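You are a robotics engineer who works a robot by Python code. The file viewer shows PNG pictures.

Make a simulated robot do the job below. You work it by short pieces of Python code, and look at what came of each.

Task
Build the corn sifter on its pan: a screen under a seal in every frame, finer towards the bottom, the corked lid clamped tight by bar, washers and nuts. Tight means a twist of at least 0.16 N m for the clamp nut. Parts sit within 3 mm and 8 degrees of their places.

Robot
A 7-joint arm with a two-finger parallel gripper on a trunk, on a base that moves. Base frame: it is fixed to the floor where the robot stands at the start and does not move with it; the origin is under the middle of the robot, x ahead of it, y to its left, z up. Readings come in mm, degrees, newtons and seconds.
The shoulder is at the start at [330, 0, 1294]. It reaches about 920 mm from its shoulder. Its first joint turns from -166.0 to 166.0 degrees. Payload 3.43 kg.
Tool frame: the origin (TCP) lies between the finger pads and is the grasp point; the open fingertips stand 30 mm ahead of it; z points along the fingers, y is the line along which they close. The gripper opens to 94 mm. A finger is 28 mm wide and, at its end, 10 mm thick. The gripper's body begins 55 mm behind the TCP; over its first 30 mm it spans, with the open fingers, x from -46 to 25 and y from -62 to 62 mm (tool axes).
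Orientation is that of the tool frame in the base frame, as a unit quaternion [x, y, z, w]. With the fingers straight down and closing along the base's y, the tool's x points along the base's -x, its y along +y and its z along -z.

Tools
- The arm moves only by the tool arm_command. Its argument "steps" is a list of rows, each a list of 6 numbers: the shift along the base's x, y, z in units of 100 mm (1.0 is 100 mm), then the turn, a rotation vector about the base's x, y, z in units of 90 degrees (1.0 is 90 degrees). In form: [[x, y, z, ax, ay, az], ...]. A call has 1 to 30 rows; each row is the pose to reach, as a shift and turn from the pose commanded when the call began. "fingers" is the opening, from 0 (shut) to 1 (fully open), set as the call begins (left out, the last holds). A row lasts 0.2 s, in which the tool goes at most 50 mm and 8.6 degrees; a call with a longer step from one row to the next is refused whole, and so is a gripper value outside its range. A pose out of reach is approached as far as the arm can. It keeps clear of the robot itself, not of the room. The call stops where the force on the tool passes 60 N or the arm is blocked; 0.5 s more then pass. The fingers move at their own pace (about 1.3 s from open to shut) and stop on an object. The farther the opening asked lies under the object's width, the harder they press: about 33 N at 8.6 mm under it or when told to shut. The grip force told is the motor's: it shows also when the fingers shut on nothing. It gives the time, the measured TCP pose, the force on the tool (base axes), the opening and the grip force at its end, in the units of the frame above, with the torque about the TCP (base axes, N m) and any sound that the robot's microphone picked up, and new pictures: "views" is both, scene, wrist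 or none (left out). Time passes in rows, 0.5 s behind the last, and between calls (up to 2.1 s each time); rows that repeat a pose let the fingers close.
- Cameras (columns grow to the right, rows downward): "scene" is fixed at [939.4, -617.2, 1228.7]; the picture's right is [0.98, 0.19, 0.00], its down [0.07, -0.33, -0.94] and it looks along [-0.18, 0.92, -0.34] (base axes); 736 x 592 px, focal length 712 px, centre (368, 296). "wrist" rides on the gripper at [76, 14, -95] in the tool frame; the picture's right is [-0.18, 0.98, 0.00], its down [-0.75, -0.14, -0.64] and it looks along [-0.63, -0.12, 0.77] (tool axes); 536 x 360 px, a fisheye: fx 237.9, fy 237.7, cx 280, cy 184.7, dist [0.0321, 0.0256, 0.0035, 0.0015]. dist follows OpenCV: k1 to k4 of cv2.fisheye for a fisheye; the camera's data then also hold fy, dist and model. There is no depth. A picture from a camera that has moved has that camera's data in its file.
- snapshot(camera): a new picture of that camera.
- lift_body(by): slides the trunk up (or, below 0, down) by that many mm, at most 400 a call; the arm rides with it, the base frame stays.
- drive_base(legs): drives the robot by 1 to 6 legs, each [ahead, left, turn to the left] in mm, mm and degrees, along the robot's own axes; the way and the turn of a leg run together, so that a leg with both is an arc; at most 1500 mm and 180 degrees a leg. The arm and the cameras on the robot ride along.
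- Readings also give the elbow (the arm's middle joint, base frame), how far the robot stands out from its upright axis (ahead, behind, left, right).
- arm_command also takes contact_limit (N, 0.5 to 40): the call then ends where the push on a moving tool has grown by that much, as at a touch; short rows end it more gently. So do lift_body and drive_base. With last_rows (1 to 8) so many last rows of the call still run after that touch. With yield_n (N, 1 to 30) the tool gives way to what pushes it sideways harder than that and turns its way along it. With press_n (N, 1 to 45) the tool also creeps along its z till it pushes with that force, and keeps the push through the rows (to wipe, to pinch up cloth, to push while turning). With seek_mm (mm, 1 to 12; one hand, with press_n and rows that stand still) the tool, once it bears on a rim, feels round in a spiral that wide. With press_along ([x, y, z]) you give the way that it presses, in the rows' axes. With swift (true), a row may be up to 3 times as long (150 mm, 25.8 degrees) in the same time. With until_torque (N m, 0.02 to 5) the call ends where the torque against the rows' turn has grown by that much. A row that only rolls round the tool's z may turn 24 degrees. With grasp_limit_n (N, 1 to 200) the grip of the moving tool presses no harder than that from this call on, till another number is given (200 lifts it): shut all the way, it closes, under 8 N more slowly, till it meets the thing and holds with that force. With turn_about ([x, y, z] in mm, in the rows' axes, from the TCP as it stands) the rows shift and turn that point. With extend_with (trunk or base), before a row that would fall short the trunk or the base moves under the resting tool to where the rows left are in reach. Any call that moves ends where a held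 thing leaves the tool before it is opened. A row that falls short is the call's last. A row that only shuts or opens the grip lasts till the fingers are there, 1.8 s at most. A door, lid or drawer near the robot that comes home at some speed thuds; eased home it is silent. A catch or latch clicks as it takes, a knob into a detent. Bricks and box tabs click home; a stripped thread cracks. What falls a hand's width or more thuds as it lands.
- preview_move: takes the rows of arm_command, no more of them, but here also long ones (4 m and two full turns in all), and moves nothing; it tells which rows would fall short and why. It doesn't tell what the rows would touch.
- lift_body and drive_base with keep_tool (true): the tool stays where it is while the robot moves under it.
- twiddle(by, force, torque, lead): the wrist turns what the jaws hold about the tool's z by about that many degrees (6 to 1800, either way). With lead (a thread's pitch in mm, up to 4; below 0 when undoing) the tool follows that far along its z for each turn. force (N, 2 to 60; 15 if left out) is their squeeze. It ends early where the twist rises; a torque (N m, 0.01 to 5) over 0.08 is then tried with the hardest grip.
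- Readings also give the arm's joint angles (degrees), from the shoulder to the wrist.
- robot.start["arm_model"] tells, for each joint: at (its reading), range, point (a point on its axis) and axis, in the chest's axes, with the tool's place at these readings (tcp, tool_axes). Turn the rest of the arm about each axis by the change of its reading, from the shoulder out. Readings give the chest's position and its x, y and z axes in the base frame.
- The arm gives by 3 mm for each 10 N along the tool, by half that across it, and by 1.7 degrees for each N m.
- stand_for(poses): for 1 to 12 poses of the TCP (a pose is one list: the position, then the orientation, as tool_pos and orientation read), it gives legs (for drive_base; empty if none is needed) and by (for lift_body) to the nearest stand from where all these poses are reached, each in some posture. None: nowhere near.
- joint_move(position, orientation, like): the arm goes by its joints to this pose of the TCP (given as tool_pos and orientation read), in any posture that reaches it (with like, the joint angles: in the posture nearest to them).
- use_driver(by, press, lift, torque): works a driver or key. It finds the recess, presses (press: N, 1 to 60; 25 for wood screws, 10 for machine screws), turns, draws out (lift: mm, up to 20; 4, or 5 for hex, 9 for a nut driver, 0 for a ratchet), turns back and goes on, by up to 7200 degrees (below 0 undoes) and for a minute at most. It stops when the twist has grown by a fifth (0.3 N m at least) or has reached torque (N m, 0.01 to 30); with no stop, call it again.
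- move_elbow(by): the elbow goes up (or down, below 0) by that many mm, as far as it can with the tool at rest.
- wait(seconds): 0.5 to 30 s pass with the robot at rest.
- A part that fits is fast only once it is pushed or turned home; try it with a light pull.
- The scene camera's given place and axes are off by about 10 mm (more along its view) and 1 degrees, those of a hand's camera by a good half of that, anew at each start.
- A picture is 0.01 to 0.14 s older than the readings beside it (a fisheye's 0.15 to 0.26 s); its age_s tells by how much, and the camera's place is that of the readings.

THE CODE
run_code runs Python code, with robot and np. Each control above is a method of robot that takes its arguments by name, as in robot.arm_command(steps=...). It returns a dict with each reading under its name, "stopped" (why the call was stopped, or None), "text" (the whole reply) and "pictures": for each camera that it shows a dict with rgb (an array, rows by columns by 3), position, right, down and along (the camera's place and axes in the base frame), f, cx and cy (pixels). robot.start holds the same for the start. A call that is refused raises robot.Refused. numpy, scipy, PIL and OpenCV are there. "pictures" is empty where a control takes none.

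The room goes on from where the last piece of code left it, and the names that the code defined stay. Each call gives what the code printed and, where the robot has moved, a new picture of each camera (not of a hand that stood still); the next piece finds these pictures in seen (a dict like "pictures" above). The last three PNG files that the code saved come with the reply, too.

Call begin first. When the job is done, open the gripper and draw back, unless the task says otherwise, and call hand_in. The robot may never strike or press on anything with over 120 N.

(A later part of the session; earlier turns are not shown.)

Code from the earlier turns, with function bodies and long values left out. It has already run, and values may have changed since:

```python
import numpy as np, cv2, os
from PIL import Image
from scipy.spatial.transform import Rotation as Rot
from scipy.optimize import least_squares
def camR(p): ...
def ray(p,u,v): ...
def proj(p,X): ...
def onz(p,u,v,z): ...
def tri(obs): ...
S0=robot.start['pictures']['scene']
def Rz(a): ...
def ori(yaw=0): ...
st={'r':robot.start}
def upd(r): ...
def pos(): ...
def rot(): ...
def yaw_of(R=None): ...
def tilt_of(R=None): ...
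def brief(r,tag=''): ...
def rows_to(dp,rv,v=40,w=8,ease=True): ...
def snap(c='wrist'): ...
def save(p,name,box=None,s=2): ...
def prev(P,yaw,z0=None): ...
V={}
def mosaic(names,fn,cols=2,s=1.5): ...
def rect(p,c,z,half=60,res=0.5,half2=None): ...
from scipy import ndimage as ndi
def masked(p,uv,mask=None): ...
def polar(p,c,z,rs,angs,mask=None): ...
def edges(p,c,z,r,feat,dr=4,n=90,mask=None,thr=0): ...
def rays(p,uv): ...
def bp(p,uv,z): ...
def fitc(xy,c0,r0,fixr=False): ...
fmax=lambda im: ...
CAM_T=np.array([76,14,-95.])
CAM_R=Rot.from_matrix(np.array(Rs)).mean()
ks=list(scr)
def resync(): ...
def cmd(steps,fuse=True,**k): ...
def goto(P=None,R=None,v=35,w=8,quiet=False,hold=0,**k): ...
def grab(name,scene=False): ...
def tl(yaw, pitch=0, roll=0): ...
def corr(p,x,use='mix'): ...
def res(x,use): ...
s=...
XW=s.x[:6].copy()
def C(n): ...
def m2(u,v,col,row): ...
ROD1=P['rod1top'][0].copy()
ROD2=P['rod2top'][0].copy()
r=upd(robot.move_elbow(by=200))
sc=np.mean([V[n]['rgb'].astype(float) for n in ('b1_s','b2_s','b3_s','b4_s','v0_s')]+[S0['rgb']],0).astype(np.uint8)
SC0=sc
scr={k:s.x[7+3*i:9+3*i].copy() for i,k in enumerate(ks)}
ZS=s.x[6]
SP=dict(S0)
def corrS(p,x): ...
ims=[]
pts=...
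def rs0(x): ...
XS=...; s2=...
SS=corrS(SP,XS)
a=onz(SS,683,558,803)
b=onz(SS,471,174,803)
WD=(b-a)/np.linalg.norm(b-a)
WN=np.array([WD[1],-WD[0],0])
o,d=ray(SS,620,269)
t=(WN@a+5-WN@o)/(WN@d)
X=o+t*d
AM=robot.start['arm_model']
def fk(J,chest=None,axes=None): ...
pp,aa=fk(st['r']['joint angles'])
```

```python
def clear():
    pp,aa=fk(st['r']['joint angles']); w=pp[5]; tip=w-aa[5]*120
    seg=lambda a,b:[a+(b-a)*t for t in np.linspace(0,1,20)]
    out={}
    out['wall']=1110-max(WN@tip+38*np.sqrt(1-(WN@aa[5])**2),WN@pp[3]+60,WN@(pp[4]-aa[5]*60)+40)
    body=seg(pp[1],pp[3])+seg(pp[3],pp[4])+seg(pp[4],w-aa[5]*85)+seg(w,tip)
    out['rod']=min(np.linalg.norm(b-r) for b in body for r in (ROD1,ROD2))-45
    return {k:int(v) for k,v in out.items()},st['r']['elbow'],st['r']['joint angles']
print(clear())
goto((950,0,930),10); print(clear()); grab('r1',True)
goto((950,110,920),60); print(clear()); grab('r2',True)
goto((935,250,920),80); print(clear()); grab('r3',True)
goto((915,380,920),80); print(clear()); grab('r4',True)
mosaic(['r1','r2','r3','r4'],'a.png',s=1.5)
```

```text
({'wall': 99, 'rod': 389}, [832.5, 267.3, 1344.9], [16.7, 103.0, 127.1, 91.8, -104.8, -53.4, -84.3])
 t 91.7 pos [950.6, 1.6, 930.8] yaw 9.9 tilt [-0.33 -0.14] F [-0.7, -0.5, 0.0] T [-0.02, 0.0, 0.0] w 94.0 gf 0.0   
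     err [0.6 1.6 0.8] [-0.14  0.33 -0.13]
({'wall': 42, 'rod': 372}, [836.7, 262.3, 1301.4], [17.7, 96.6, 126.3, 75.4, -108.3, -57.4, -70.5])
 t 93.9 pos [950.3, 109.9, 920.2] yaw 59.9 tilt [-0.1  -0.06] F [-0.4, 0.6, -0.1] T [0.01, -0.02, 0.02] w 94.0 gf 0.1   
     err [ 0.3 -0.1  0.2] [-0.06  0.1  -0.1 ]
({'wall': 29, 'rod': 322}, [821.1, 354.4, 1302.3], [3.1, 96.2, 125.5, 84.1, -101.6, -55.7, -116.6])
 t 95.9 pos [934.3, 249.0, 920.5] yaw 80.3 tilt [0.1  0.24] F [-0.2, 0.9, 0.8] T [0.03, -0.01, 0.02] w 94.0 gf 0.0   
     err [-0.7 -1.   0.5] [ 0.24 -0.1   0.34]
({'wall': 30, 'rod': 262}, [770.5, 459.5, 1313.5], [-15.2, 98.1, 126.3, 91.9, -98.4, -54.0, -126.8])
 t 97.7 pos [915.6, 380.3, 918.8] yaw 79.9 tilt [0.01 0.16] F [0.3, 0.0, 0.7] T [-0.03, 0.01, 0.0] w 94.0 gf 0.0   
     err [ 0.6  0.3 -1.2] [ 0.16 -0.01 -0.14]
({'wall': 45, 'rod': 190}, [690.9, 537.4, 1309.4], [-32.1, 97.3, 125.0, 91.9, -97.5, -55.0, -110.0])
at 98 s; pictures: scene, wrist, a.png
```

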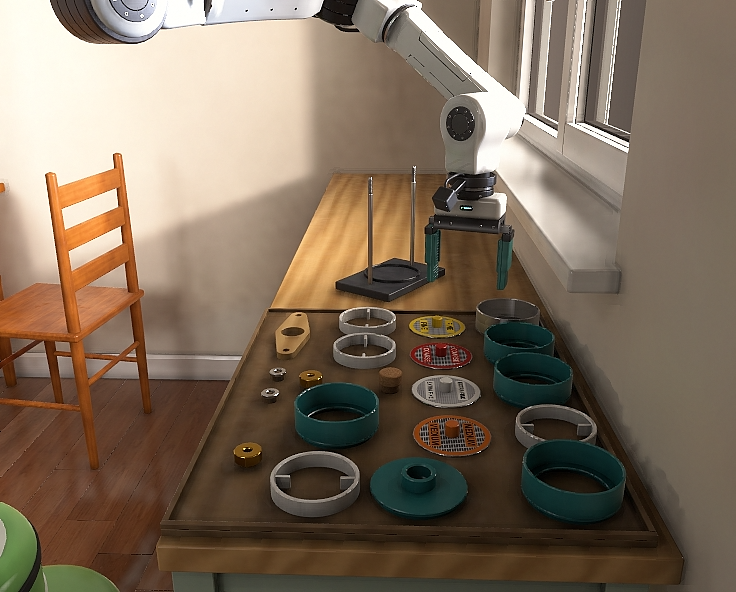

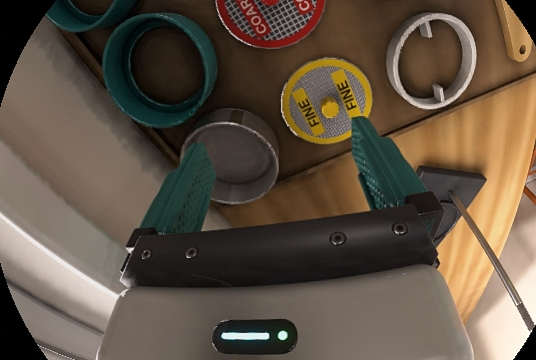

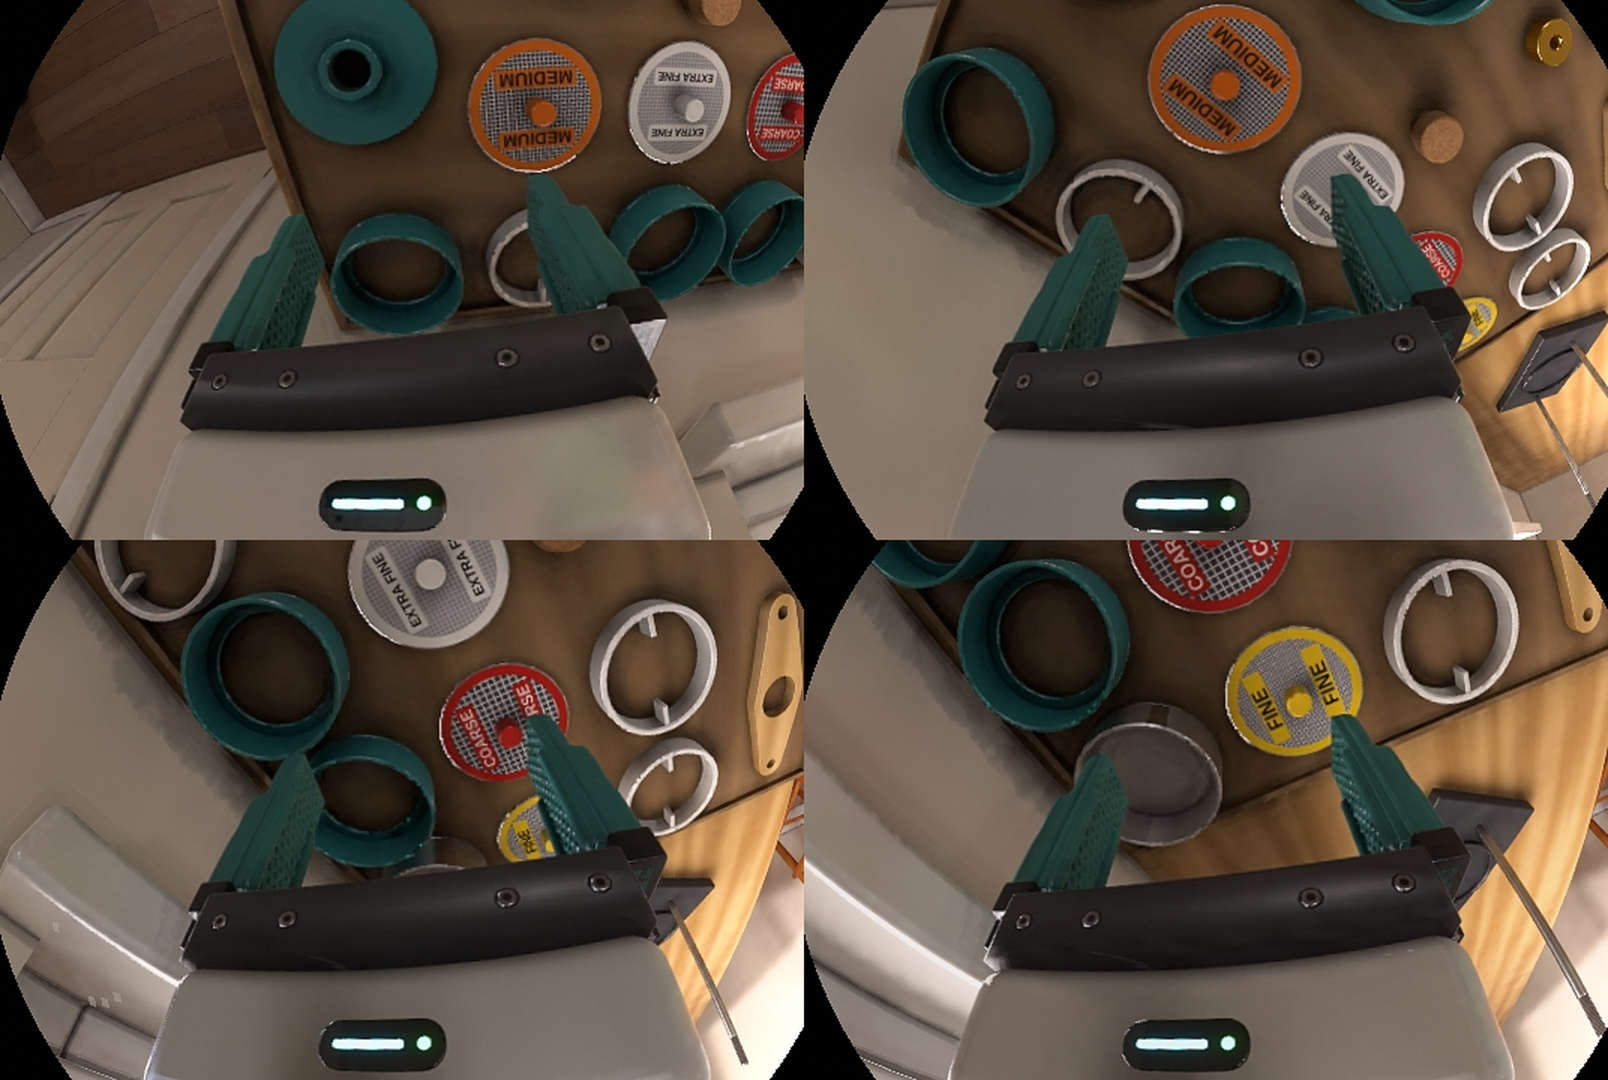

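```python
goto((880,400,940),0,quiet=True); goto((880,400,940),-82,quiet=True)
goto((915,400,915),-82); print(clear()); grab('r5',True)
goto((930,270,915),-82); print(clear()); grab('r6',True)
goto((945,110,915),-82); print(clear()); grab('r7',True)
goto((960,-20,915),-82); print(clear()); grab('r8',True)
mosaic(['r5','r6','r7','r8'],'a.png',s=1.5)
def circ3(c,n,r,k=40):
    n=np.array(n,float)/np.linalg.norm(n); a=np.cross(n,[0.1,0.2,1] if abs(n[2])<.9 else [1,0,0]); a/=np.linalg.norm(a); b=np.cross(n,a)
    t=np.linspace(0,2*np.pi,k+1); return np.array(c)+r*(np.outer(np.cos(t),a)+np.outer(np.sin(t),b))
def overlay(p,curves,box=None,s=4,col=(255,0,255),gain=1):
    H,W=p['rgb'].shape[:2]; box=box or (0,0,W,H); box=[int(b) for b in box]; box=[max(box[0],0),max(box[1],0),min(box[2],W),min(box[3],H)]
    im=cv2.resize(np.clip(p['rgb'][box[1]:box[3],box[0]:box[2]]*float(gain),0,255).astype(np.uint8),None,fx=s,fy=s,interpolation=cv2.INTER_CUBIC)
    for c in curves:
        uv=(proj(p,c)-box[:2]+0.5)*s-0.5
        if len(uv)==1: cv2.drawMarker(im,tuple(np.round(uv[0]).astype(int)),col,cv2.MARKER_CROSS,12,1)
        else: cv2.polylines(im,[np.round(uv*16).astype(np.int32)],False,col,1,cv2.LINE_AA,4)
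    return im
q=corrS(V['r8_s'],XS); pp,aa=fk(q['J']); w=pp[5]
cur=[circ3(w-aa[5]*d,aa[5],r) for d,r in ((0,40),(110,32))]+[pp[1:]]+[pos()[None]]
Image.fromarray(overlay(q,cur,(300,0,736,592),2)).save('b.png')
```

```text
t 104.5 pos [915.9, 399.6, 914.8] yaw -81.8 tilt [-0.1   0.24] F [0.4, -0.4, -0.4] T [0.02, 0.01, 0.02] w 94.0 gf 0.1   
     err [ 0.9 -0.4 -0.2] [0.24 0.1  0.19]
({'wall': 46, 'rod': 168}, [674.9, 552.5, 1284.0], [-36.1, 92.7, 120.2, 90.1, -92.9, -60.0, 54.2])
 t 106.3 pos [928.8, 270.1, 915.3] yaw -81.7 tilt [-0.02  0.32] F [-0.3, -0.3, -0.6] T [0.04, -0.03, -0.03] w 94.0 gf 0.1   
     err [-1.2  0.1  0.3] [0.32 0.02 0.28]
({'wall': 33, 'rod': 219}, [748.1, 493.1, 1282.4], [-21.4, 90.7, 119.2, 91.7, -89.7, -61.0, 36.5])
 t 108.4 pos [945.2, 110.4, 917.0] yaw -82.1 tilt [-0.08 -0.09] F [-0.5, -1.2, 0.7] T [-0.01, 0.01, 0.02] w 94.0 gf 0.1   
     err [0.2 0.4 2. ] [-0.09  0.08 -0.13]
({'wall': 32, 'rod': 276}, [810.1, 377.3, 1264.2], [-1.1, 87.5, 115.4, 83.9, -90.3, -64.4, 23.9])
 t 110.1 pos [960.1, -18.9, 915.3] yaw -82.1 tilt [-0.24 -0.1 ] F [1.2, 0.0, 0.5] T [0.01, 0.0, -0.02] w 94.0 gf 0.0   
     err [0.1 1.1 0.3] [-0.1   0.24 -0.13]
({'wall': 36, 'rod': 342}, [836.2, 261.8, 1242.5], [17.3, 84.3, 112.0, 68.0, -93.2, -67.5, 21.4])
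at 111 s; pictures: scene, wrist, a.png, b.png
```

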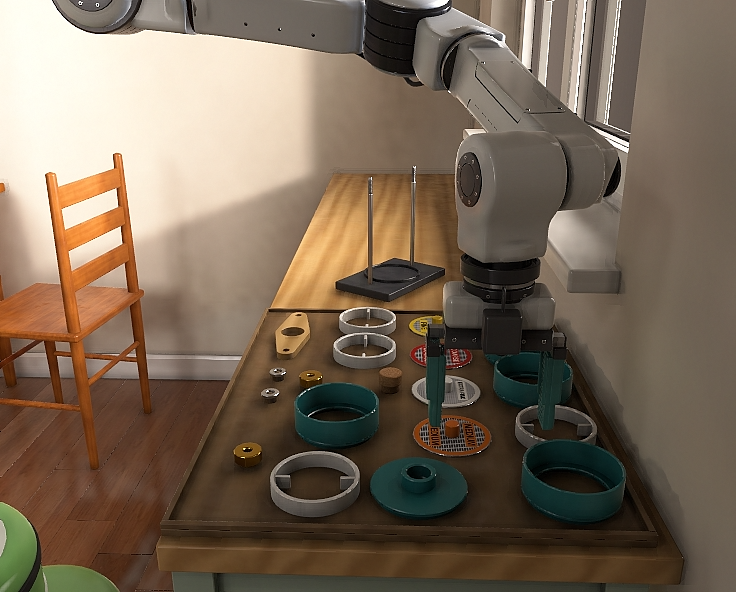

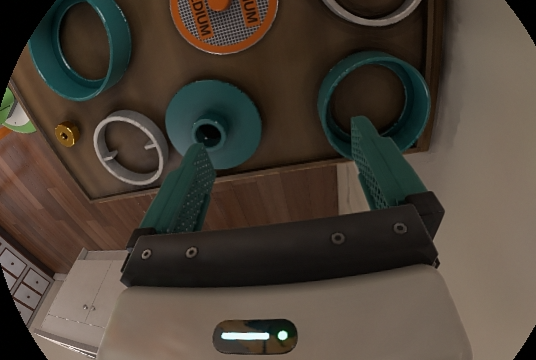

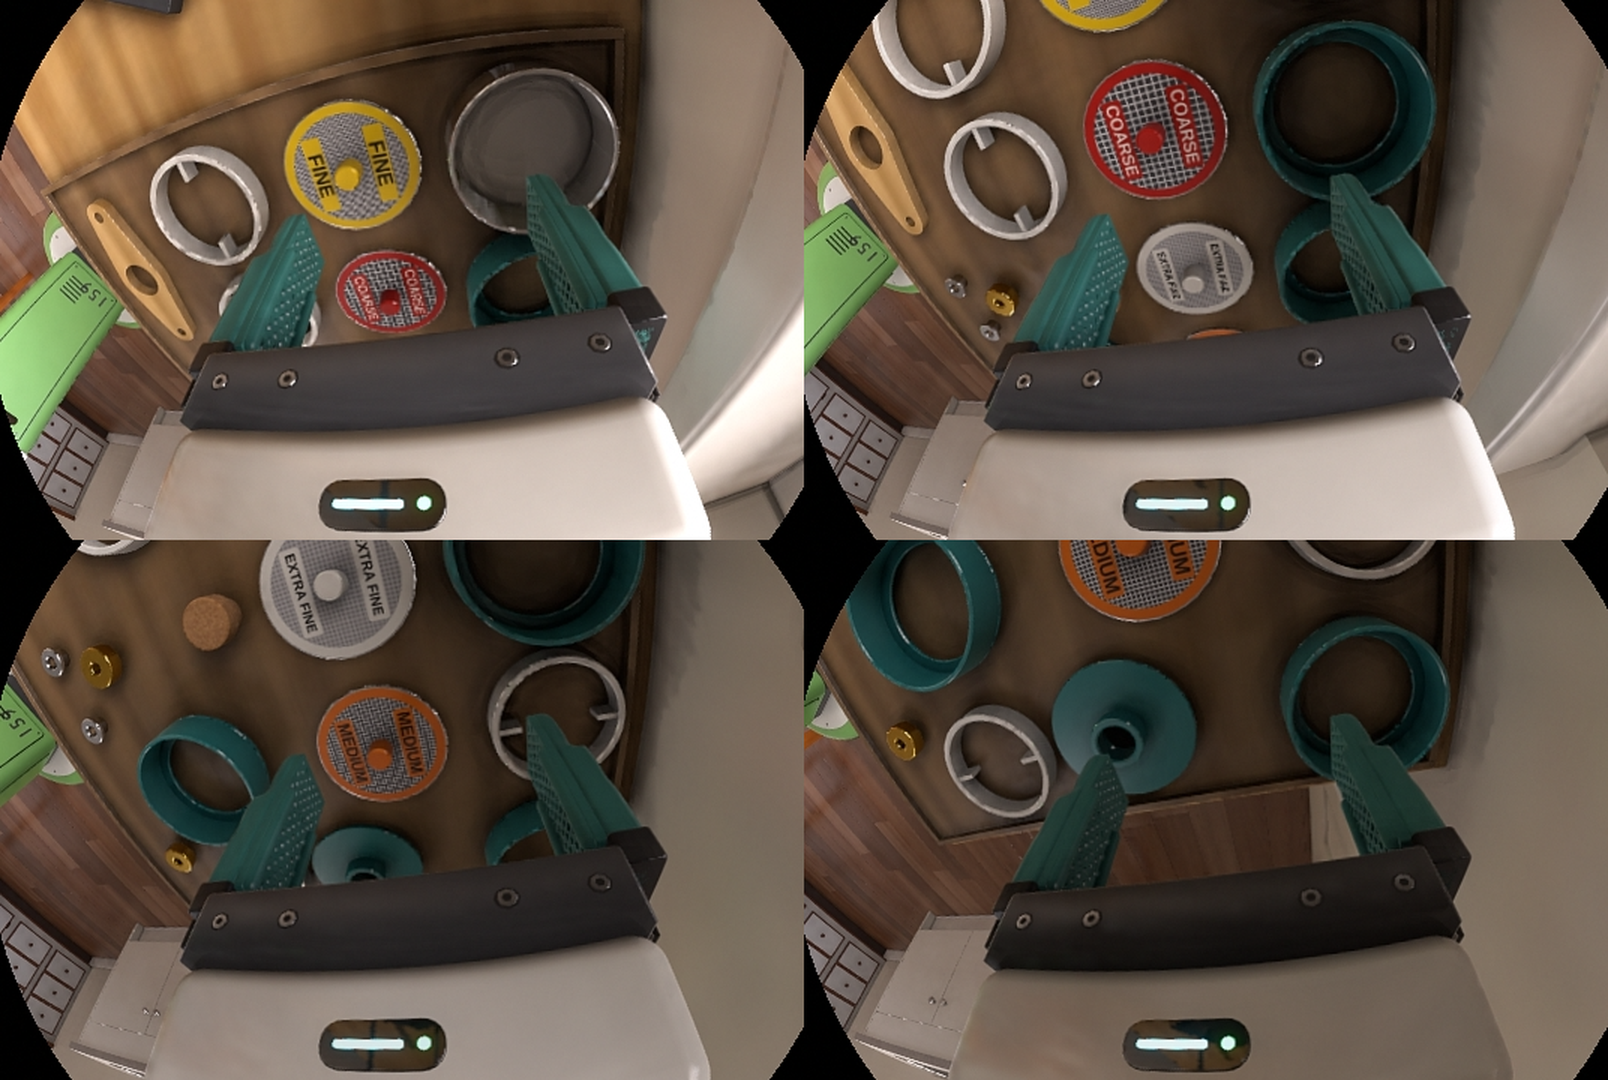

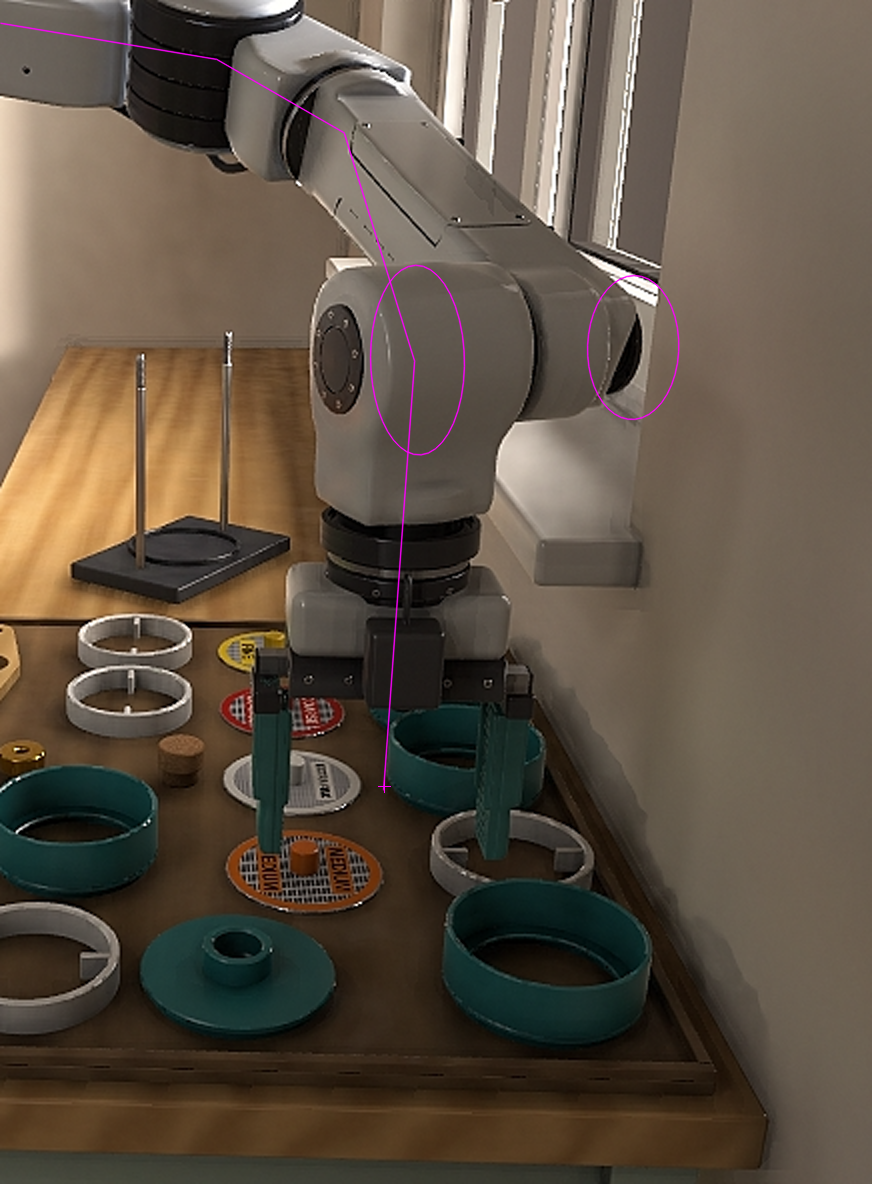

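```python
def clear():
    pp,aa=fk(st['r']['joint angles']); w=pp[5]; tip=w-aa[5]*103
    seg=lambda a,b:[a+(b-a)*t for t in np.linspace(0,1,20)]
    out={}
    out['wall']=1110-max(WN@tip+30*np.sqrt(1-(WN@aa[5])**2),WN@pp[3]+60,WN@(pp[4]-aa[5]*40)+35)
    body=seg(pp[1],pp[3])+seg(pp[3],pp[4])+seg(pp[4],w-aa[5]*75)+seg(w,tip)
    out['rod']=min(np.linalg.norm(b-r) for b in body for r in (ROD1,ROD2))-45
    return {k:int(v) for k,v in out.items()},st['r']['elbow'],st['r']['joint angles']
goto((850,60,950),-82,quiet=True)
WV=[n for n in V if not n.endswith('_s')]
CV={n:C(n) for n in WV}
def fteal(im): return 200*(im[...,1]-im[...,0])/(im[...,1]+im[...,0]+10)
def fwhite(im): return im[...,2]
def edges2(p,c,z,r,feat,side='far',sign=1,dr=3,n=120,thr=0.5,mask=None,marg=0.15):
    rs=np.arange(r-dr,r+dr+1e-6,0.1);angs=np.arange(n)*2*np.pi/n
    im,uv,m=polar(p,c,z,rs,angs,mask); f=feat(im)
    g=-sign*ndi.gaussian_filter1d(f,3,axis=1,order=1,mode='nearest')
    i=g.argmax(1); ok=(~m.any(1))&(i>2)&(i<len(rs)-3)&(g.max(1)>thr)
    N=np.stack([np.cos(angs),np.sin(angs)],1); D=np.array(c[:2])+r*N-np.array(p['position'][:2]); dd=(N*D).sum(1)/(np.linalg.norm(D,axis=1)+1e-6)
    if side=='far': ok&=dd>marg
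    if side=='near': ok&=dd<-marg
    return uv[np.arange(n),i][ok].astype(float)
def mvfit(views,c,z,r,feat,side='far',sign=1,drs=(6,4,2.5,2),maxd=330,thr=0.5,fixz=False,fixr=False,mask=None,minn=8):
    x=np.array([c[0],c[1],z,r],float)
    for dr in drs:
        E=[]
        for p in views:
            if np.linalg.norm(np.array(p['position'])-x[:3])>maxd: continue
            e=edges2(p,x[:2],x[2],x[3],feat,side,sign,dr,thr=thr,mask=mask)
            if len(e)>=minn: E.append((np.array(p['position']),rays(p,e)))
        if not E: return x,None,0
        def f(y):
            o=[]; zz=z if fixz else y[2]; rr=r if fixr else y[3]
            for O,d in E:
                t=(zz-O[2])/d[:,2]; X=O+d*t[:,None]; o.append((np.hypot(X[:,0]-y[0],X[:,1]-y[1])-rr)*200/t)
            return np.concatenate(o)
        s_=least_squares(f,x,loss='cauchy',f_scale=0.6); x=s_.x
        if fixz: x[2]=z
        if fixr: x[3]=r
    return x,round(float(np.median(abs(s_.fun))),2),len(E)
SS=corrS(SP,XS)
init={'fA':((573,465),845,50,fteal),'fB':((336,402),845,50,fteal),'fC':((533,369),845,50,fteal),'fD':((519,335),845,50,fteal),
 'sA':((314,473),828,45,fwhite),'sB':((556,425),828,45,fwhite),'sC':((364,344),828,45,fwhite),'sD':((367,317),828,45,fwhite),'lid':((419,484),820,50,fteal)}
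G={}
for k,(uv,z,r,ft) in init.items():
    c=onz(SS,*uv,z); x,e,n=mvfit(CV.values(),c,z,r,ft); G[k]=x; print(k,c,x,e,n)
```

```text
fA [1041.7   -18.63  845.  ] [1043.81  -17.07  836.27   50.39] 0.54 4
fB [788.67  62.04 845.  ] [787.79  67.64 842.9   48.27] 0.43 20
fC [1010.75  191.99  845.  ] [1009.91  195.67  841.73   47.11] 0.48 11
fD [995.21 299.36 845.  ] [996.65 303.64 839.62  49.54] 0.42 7
sA [792.66 -53.9  828.  ] [792.77 -51.25 824.93  44.1 ] 0.21 10
sB [1033.74   86.82  828.  ] [1032.88   96.23  825.46   44.01] 0.3 8
sC [782.28 265.95 828.  ] [781.06 273.12 825.02  44.1 ] 0.22 19
sD [767.59 368.29 828.  ] [765.39 380.01 825.09  43.93] 0.24 13
lid [895.59 -41.36 820.  ] [893.88 -36.33 818.43  48.02] 0.4 9
at 113 s; pictures: scene, wrist
```

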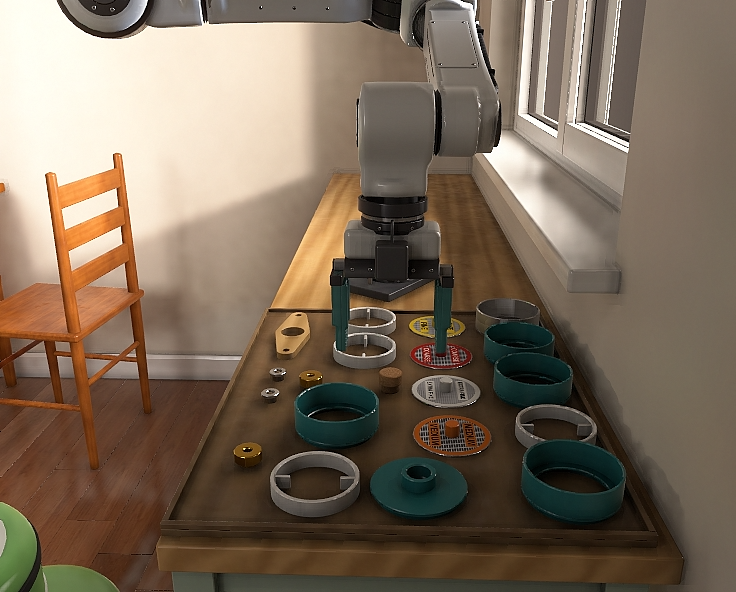

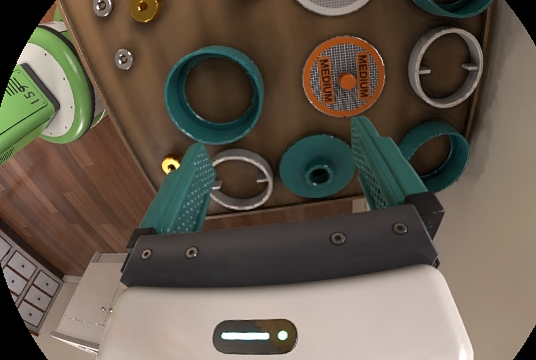

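```python
for it in range(3):
    q=corrS(SP,XS); E=[(np.r_[scr[k],ZS,44.1],edges(q,scr[k],ZS,44.2,fmax,dr=4,thr=0.3)) for k in ks]
    for k in ('sA','sB','sC','sD'):
        E.append((G[k],edges2(q,G[k][:2],G[k][2],44,fwhite,'far',1,dr=4,thr=0.3,marg=0.0)))
    def rs1(x):
        q=corrS(SP,x); o=[]
        for g,e in E:
            X=bp(q,e,g[2]); a=np.arctan2(X[:,1]-g[1],X[:,0]-g[0])
            Y=np.stack([g[0]+g[3]*np.cos(a),g[1]+g[3]*np.sin(a),np.full(len(a),g[2])],1)
            o.append((proj(q,Y)-e).ravel()*0.4)
        o+=[(proj(q,X)[0]-uv)*2 for X,uv in pts[:2]]
        return np.r_[np.concatenate(o),x[:3]/12*.5,x[3:6]*.5]
    s2=least_squares(rs1,XS,loss='soft_l1',f_scale=0.3); XS=s2.x[:6]; print(s2.x,np.std(s2.fun),s2.fun[-10:-6]/2)
SS=corrS(SP,XS)
def hc(c,z,r): return circ3((c[0],c[1],z),(0,0,1),r,60)
cur=[hc(G[k],G[k][2],G[k][3]) for k in G]+[hc(scr[k],ZS,44) for k in ks]
Image.fromarray(overlay(SS,cur,(255,285,645,530),4,gain=1.6)).save('a.png')
Image.fromarray(overlay(SS,[],(255,370,645,530),4,gain=2.2)).save('b.png')
```

```text
[ 11.     5.62 -19.5    0.05   0.6    0.21] 0.16311053140984777 [-0.04  0.83 -0.78  1.57]
[ 11.01   5.64 -19.51   0.05   0.6    0.21] 0.16529212011160954 [-0.02  0.83 -0.77  1.58]
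[ 11.     5.64 -19.47   0.05   0.6    0.21] 0.16481413198947906 [-0.03  0.82 -0.77  1.57]
at 113 s; pictures: a.png, b.png
```

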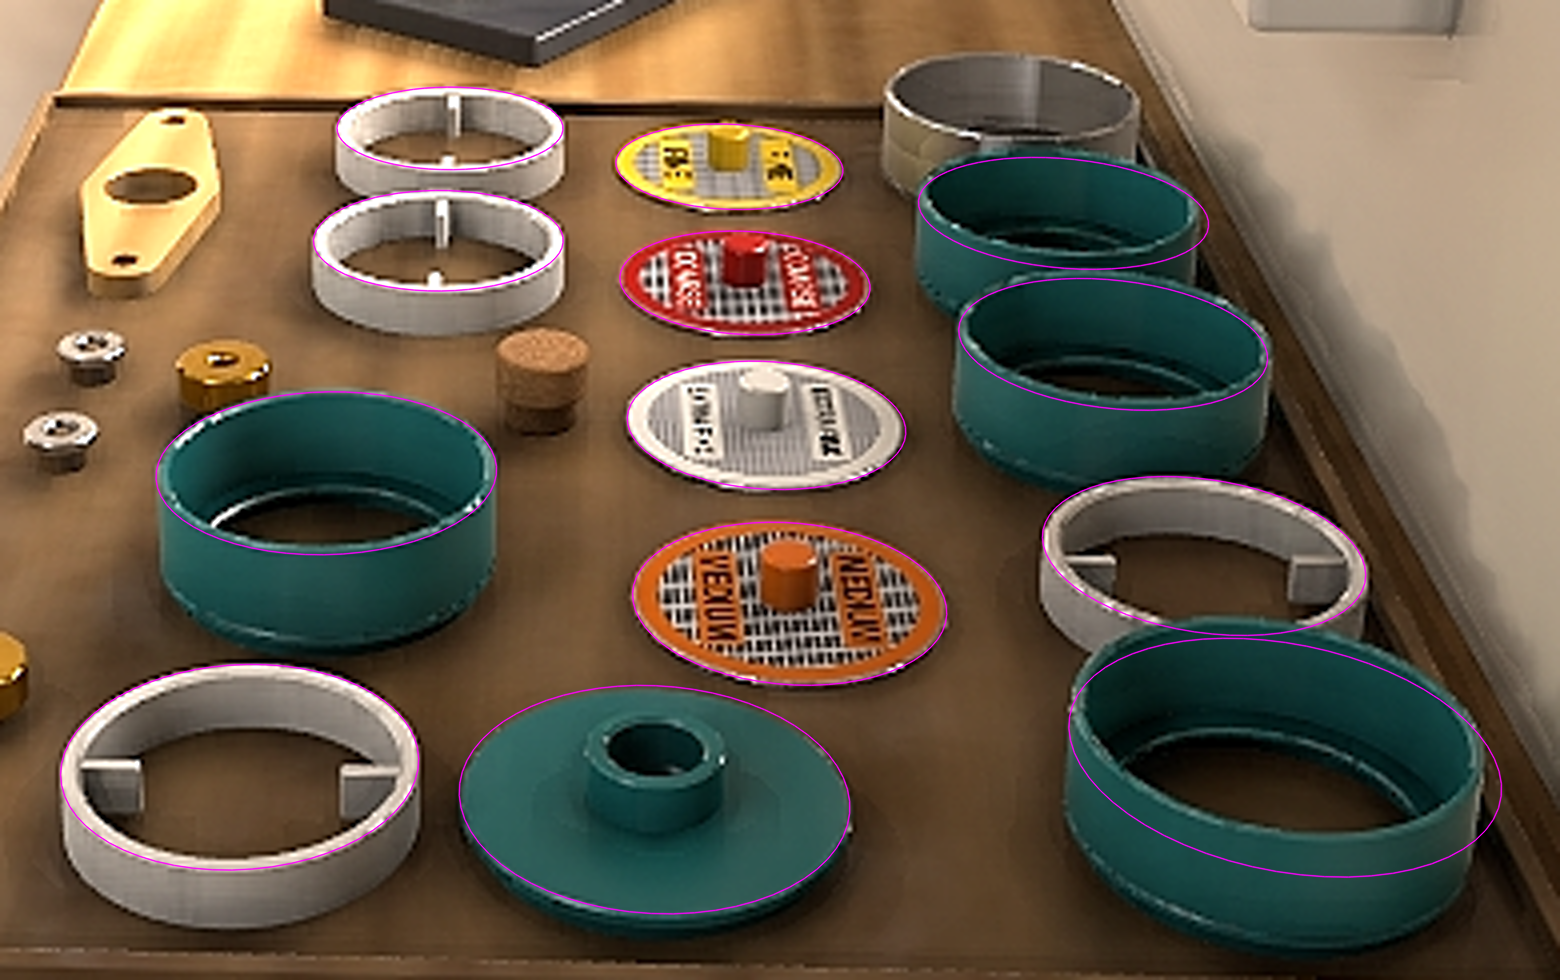

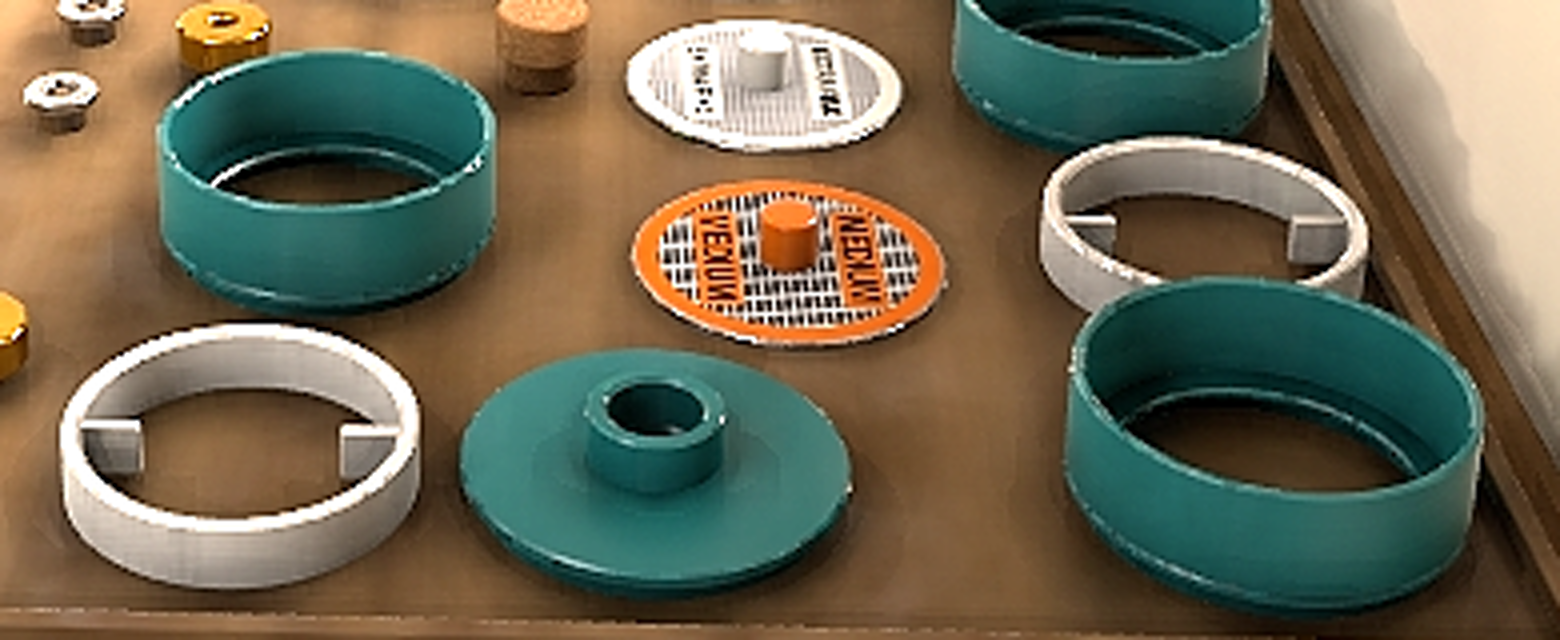

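```python
def lum(im): return im@np.array([0.3,0.55,0.15])
def ridge(p,c,z,r,dr=3,n=120,thr=0.003,mask=None,sig=8):
    rs=np.arange(r-dr-3,r+dr+3+1e-6,0.1);angs=np.arange(n)*2*np.pi/n
    im,uv,m=polar(p,c,z,rs,angs,mask); f=np.log(np.clip(lum(im),0,255)+8)
    g=-ndi.gaussian_filter1d(f,sig,axis=1,order=2,mode='nearest',truncate=5)*sig*sig
    g[:,:30]=-9; g[:,-30:]=-9
    i=g.argmax(1); ok=(~m.any(1))&(i>31)&(i<len(rs)-32)&(g.max(1)>0.03)
    return uv[np.arange(n),i][ok].astype(float)
def mvridge(views,c,z,r,drs=(4,3,2,1.5),maxd=300,fixz=False,fixr=False,masks=None,minn=12,sig=8):
    x=np.array([c[0],c[1],z,r],float)
    for dr in drs:
        E=[]
        for j,p in enumerate(views):
            sc=p.get('model')!='fisheye'
            if not sc and np.linalg.norm(np.array(p['position'])-x[:3])>maxd: continue
            e=ridge(p,x[:2],x[2],x[3],dr,mask=None if masks is None else masks[j],sig=sig)
            if len(e)>=minn: E.append((np.array(p['position']),rays(p,e),500 if sc else 200))
        if not E: return x,None,0
        def f(y):
            o=[]; zz=z if fixz else y[2]; rr=r if fixr else y[3]
            for O,d,k in E:
                t=(zz-O[2])/d[:,2]; X=O+d*t[:,None]; o.append((np.hypot(X[:,0]-y[0],X[:,1]-y[1])-rr)*k/t)
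            return np.concatenate(o)
        s_=least_squares(f,x,loss='cauchy',f_scale=0.5); x=s_.x
        if fixz: x[2]=z
        if fixr: x[3]=r
    return x,round(float(np.median(abs(s_.fun))),2),len(E)
init['pan']=((507,309),845,48,None)
for k in ('fA','fB','fC','fD','pan'):
    c=onz(SS,*init[k][0],844); x,e,n=mvridge(list(CV.values())+[SS],c,844,47); G[k]=x; print(k,c,x,e,n)
cur=[hc(G[k],G[k][2],G[k][3]) for k in G]
Image.fromarray(overlay(SS,cur,(255,285,645,530),4,gain=1.6)).save('a.png')
ims=[rect(CV[n],G[k],G[k][2],70,0.25)[0] for n,k in (('h3','fB'),('r6','fD'),('r8','fA'),('r5','pan'),('r4','pan'),('r3','fC'))]
mosaic([np.clip(i*1.8,0,255).astype(np.uint8) for i in ims],'b.png',3,1)
```

```text
fA [1041.33  -17.53  844.  ] [1041.3   -16.41  843.18   46.14] 0.41 5
fB [788.24  64.85 844.  ] [787.66  67.78 843.32  46.  ] 0.4 21
fC [1010.41  193.21  844.  ] [1010.05  197.18  843.69   46.33] 0.42 8
fD [994.86 300.74 844.  ] [994.56 303.84 843.31  46.43] 0.43 7
pan [978.39 400.92 844.  ] [979.52 405.05 843.68  46.7 ] 0.35 4
at 113 s; pictures: a.png, b.png
```

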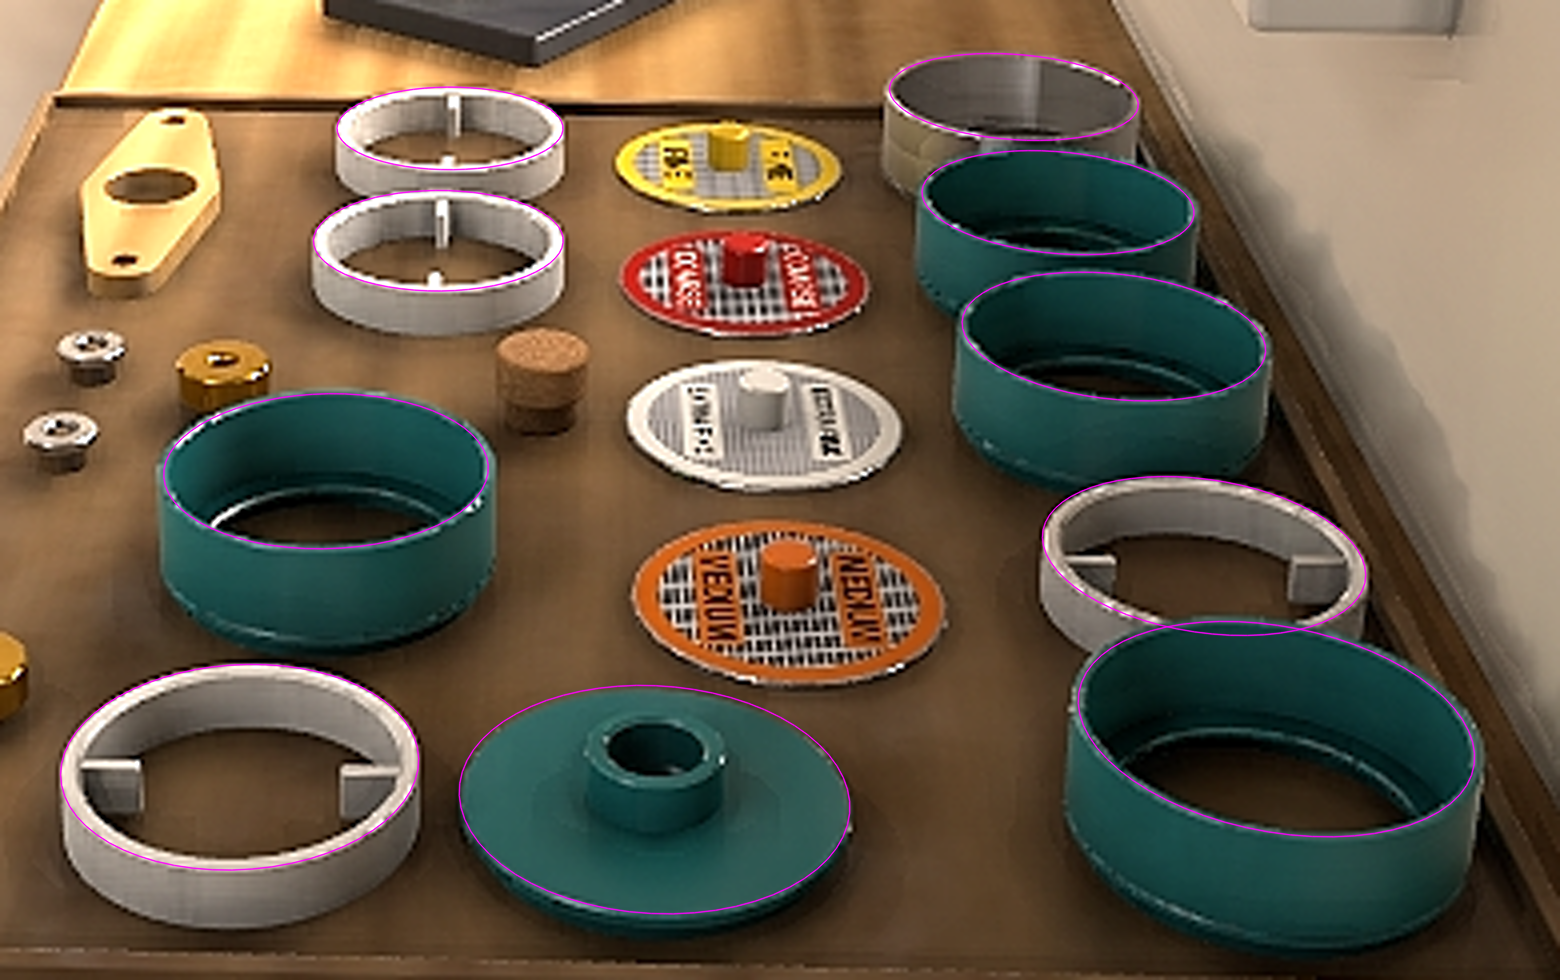

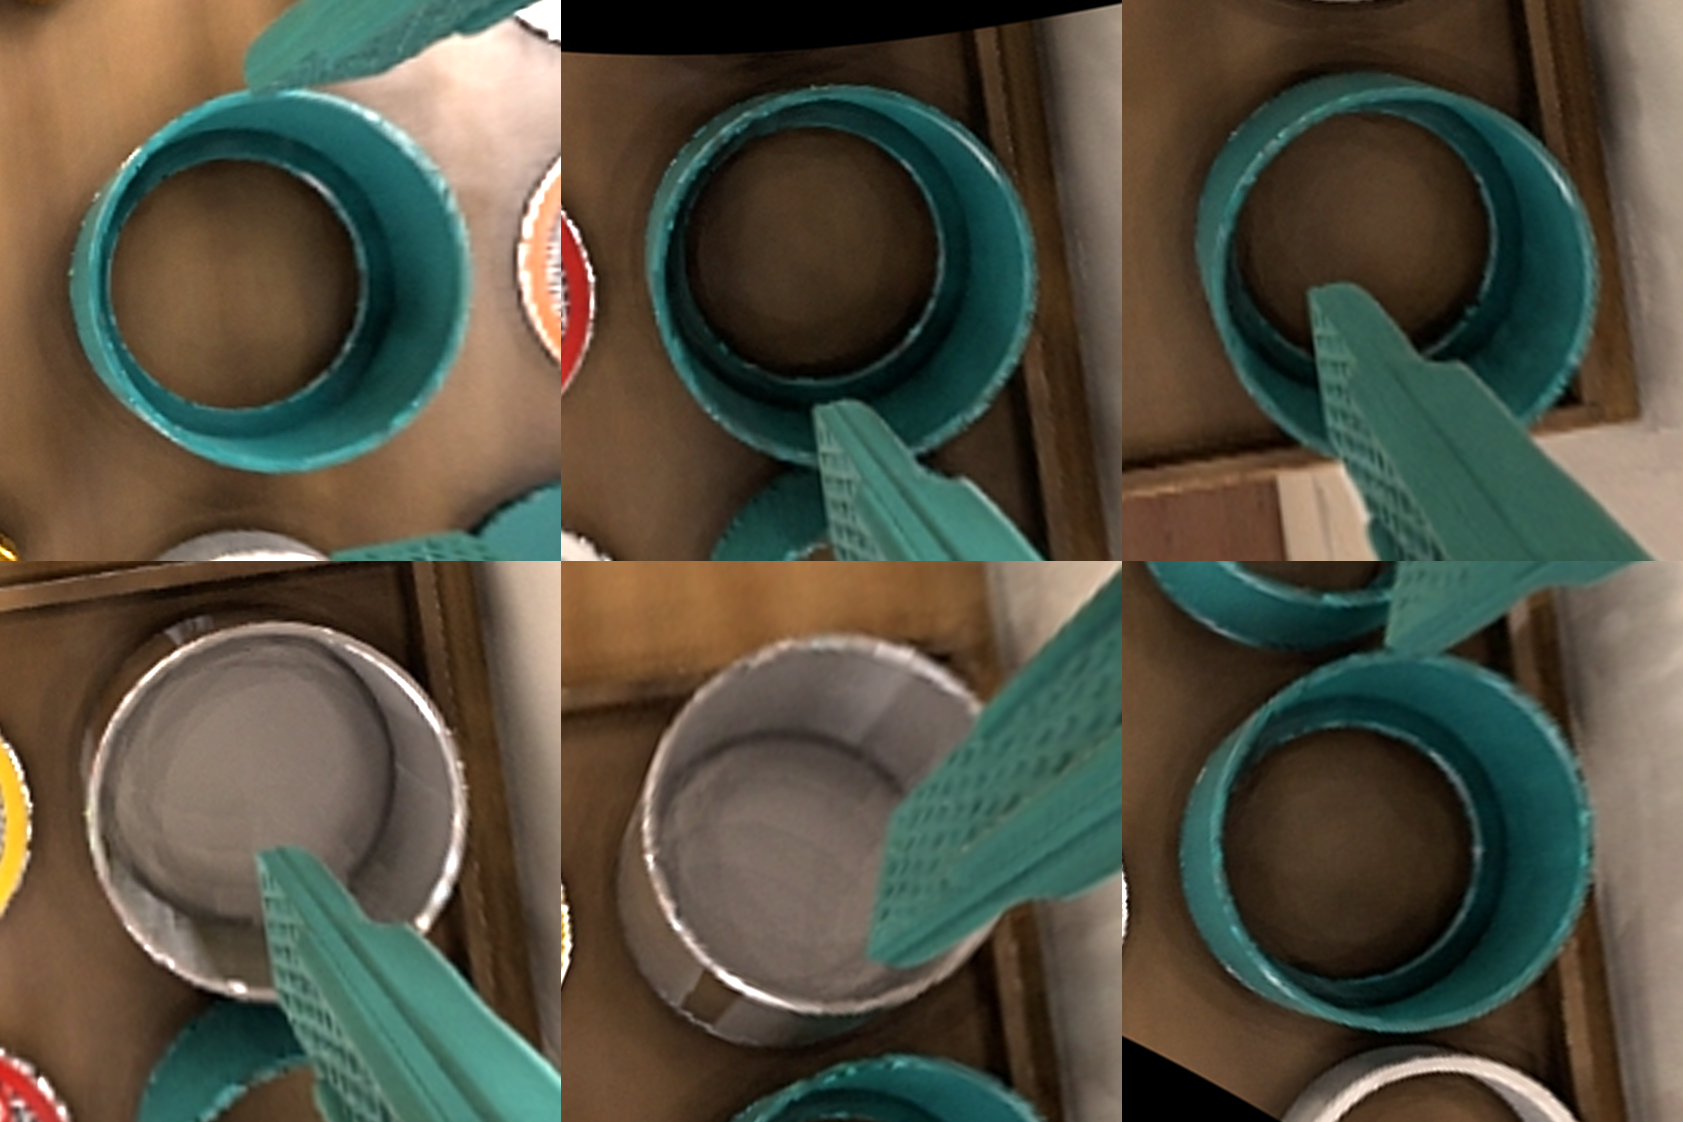

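```python
goto((760,30,930),-82,quiet=True,fingers=0.1)
goto((690,40,880),-82); print(clear()); grab('c1',True)
goto((690,40,848),-82,v=15)
r=goto((690,40,828),-82,v=1,contact_limit=3); print(r['text'])
r=upd(robot.wait(seconds=0.5)); brief(r)
grab('c2',True)
goto((690,40,880),-82)
Image.fromarray(overlay(corrS(V['c2_s'],XS),[V['c2']['tp'][None],(V['c2']['tp']-[0,0,30])[None]],(170,230,350,470),4)).save('a.png')
```

```text
t 115.1 pos [688.0, 39.2, 881.1] yaw -82.1 tilt [ 0.35 -0.3 ] F [-0.5, 0.7, 0.8] T [-0.02, -0.01, 0.01] w 8.4 gf 0.0   
     err [-2.  -0.8  1.1] [-0.3  -0.35 -0.13]
({'wall': 183, 'rod': 309}, [831.3, 300.0, 1232.8], [11.5, 85.4, 121.3, 120.9, -68.2, -66.1, -31.4])
 t 116.5 pos [688.8, 40.7, 848.0] yaw -82.2 tilt [ 0.26 -0.23] F [1.0, 0.3, 0.3] T [-0.01, 0.0, -0.02] w 8.4 gf 0.1   
     err [-1.2  0.7  0. ] [-0.23 -0.26 -0.21]
 t 119.6 pos [689.8, 39.5, 837.3] yaw -82.0 tilt [0.16 0.01] F [0.2, 0.2, 0.7] T [-0.04, 0.01, 0.02] w 8.5 gf 0.2 STOP stopped in row 13: the force on the tool changed by as much as was asked; the commanded pose now lies on the row's line, as far along as the tool got 
time: 119.6
tool_pos: [689.8, 39.5, 837.3]
orientation: [0.656, 0.755, 0.001, 0.001]
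force: [0.2, 0.2, 0.7]
ft_torque: [-0.04, 0.01, 0.02]
grip_width: 8.5
grip_force: 0.2
joint angles: [12.5, 81.4, 124.8, 116.1, -64.7, -63.9, -30.5]
elbow: [826.5, 295.0, 1203.4]
joints allow a turn about the tool's z of: [220.0, -190.0]
trunk travel left (down, up): [-475.0, 135.0]
robot x, y, heading: [160.7, 108.3, 24.8]
stands out: [749.0, 450.0, 310.0, 385.0]
chest position: [465.9, 245.3, 1278.8]
chest axes: [[0.9068, 0.4217, -0.0002], [-0.4217, 0.9068, 0.0], [0.0002, 0.0, 1.0]]
stopped in row 13: the force on the tool changed by as much as was asked; the commanded pose now lies on the row's line, as far along as the tool got
 t 120.1 pos [689.8, 40.0, 837.9] yaw -82.0 tilt [0.16 0.01] F [0.7, 0.1, 0.6] T [-0.06, 0.06, -0.01] w 8.4 gf 0.0   
 t 121.4 pos [689.1, 40.0, 881.3] yaw -82.0 tilt [0.32 0.02] F [-0.5, 0.2, -0.2] T [-0.01, 0.0, -0.03] w 8.4 gf 0.1   
     err [-0.9  0.   1.3] [ 0.02 -0.32  0.03]
at 121 s; pictures: scene, wrist, a.png
```

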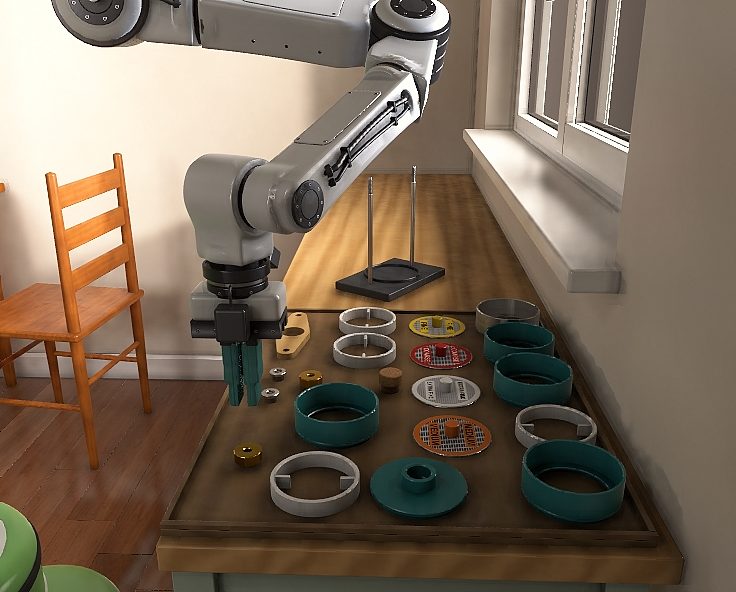

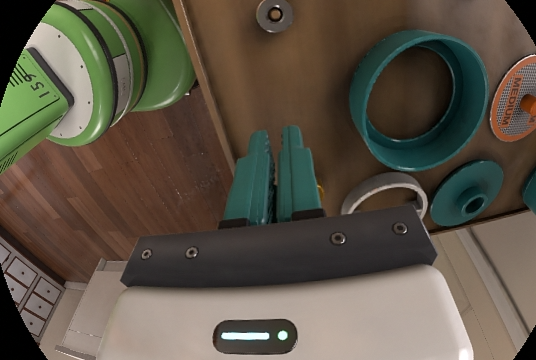

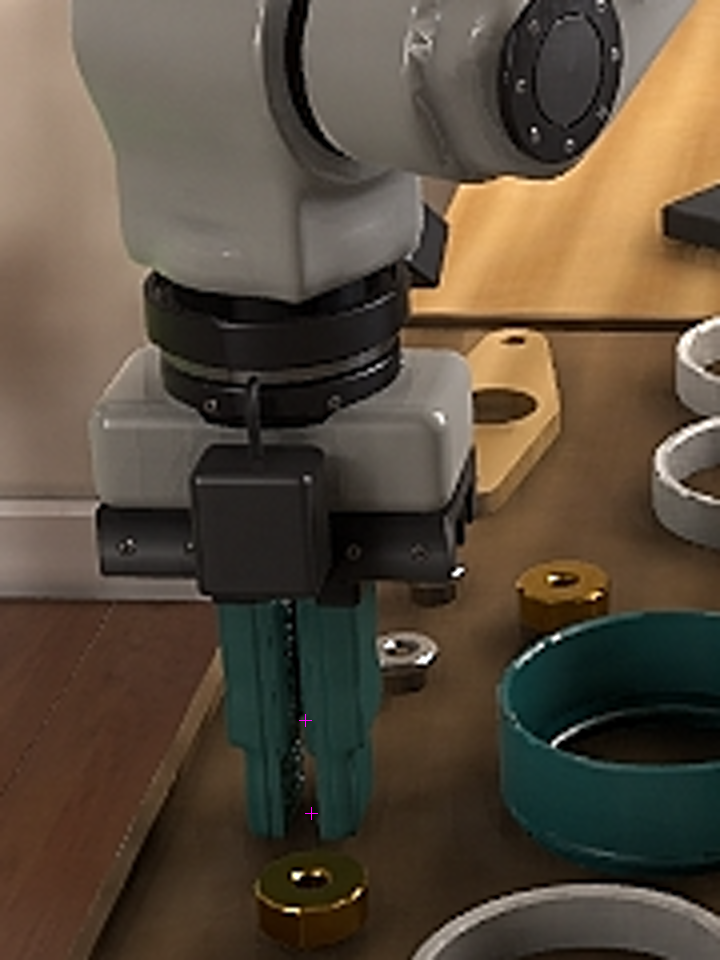

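```python
ZT=807.7
def toolcam(p,x=None):
    x=XW if x is None else x
    q=dict(p); Rc=CAM_R.as_matrix(); q['position']=CAM_T+Rc@x[:3]; Rc=Rc@Rot.from_rotvec(np.radians(x[3:6])).as_matrix()
    q['right'],q['down'],q['along']=Rc.T; return q
def seg3(a,b,n=12): return np.linspace(a,b,n)
def finger_curves(w):
    cs=[]
    for sg in (1,-1):
        y0,y1=sg*w/2,sg*(w/2+10)
        cs+=[np.vstack([seg3((14,y0,-40),(14,y0,30)),seg3((14,y0,30),(14,y1,30)),seg3((14,y1,30),(14,y1,0))]),np.vstack([seg3((14,y0,30),(-14,y0,30)),seg3((-14,y0,30),(-14,y0,-40))])]
    return cs
print(toolcam(V['c1'])['position'])
a=overlay(toolcam(V['c1']),finger_curves(8.4),(210,110,340,240),7,gain=1.5)
Image.fromarray(a).save('a.png')
a=overlay(toolcam(V['b3']),finger_curves(94),(130,100,440,240),5,gain=1.2)
Image.fromarray(a).save('b.png')
```

```text
[  77.77   15.56 -103.33]
at 121 s; pictures: a.png, b.png
```

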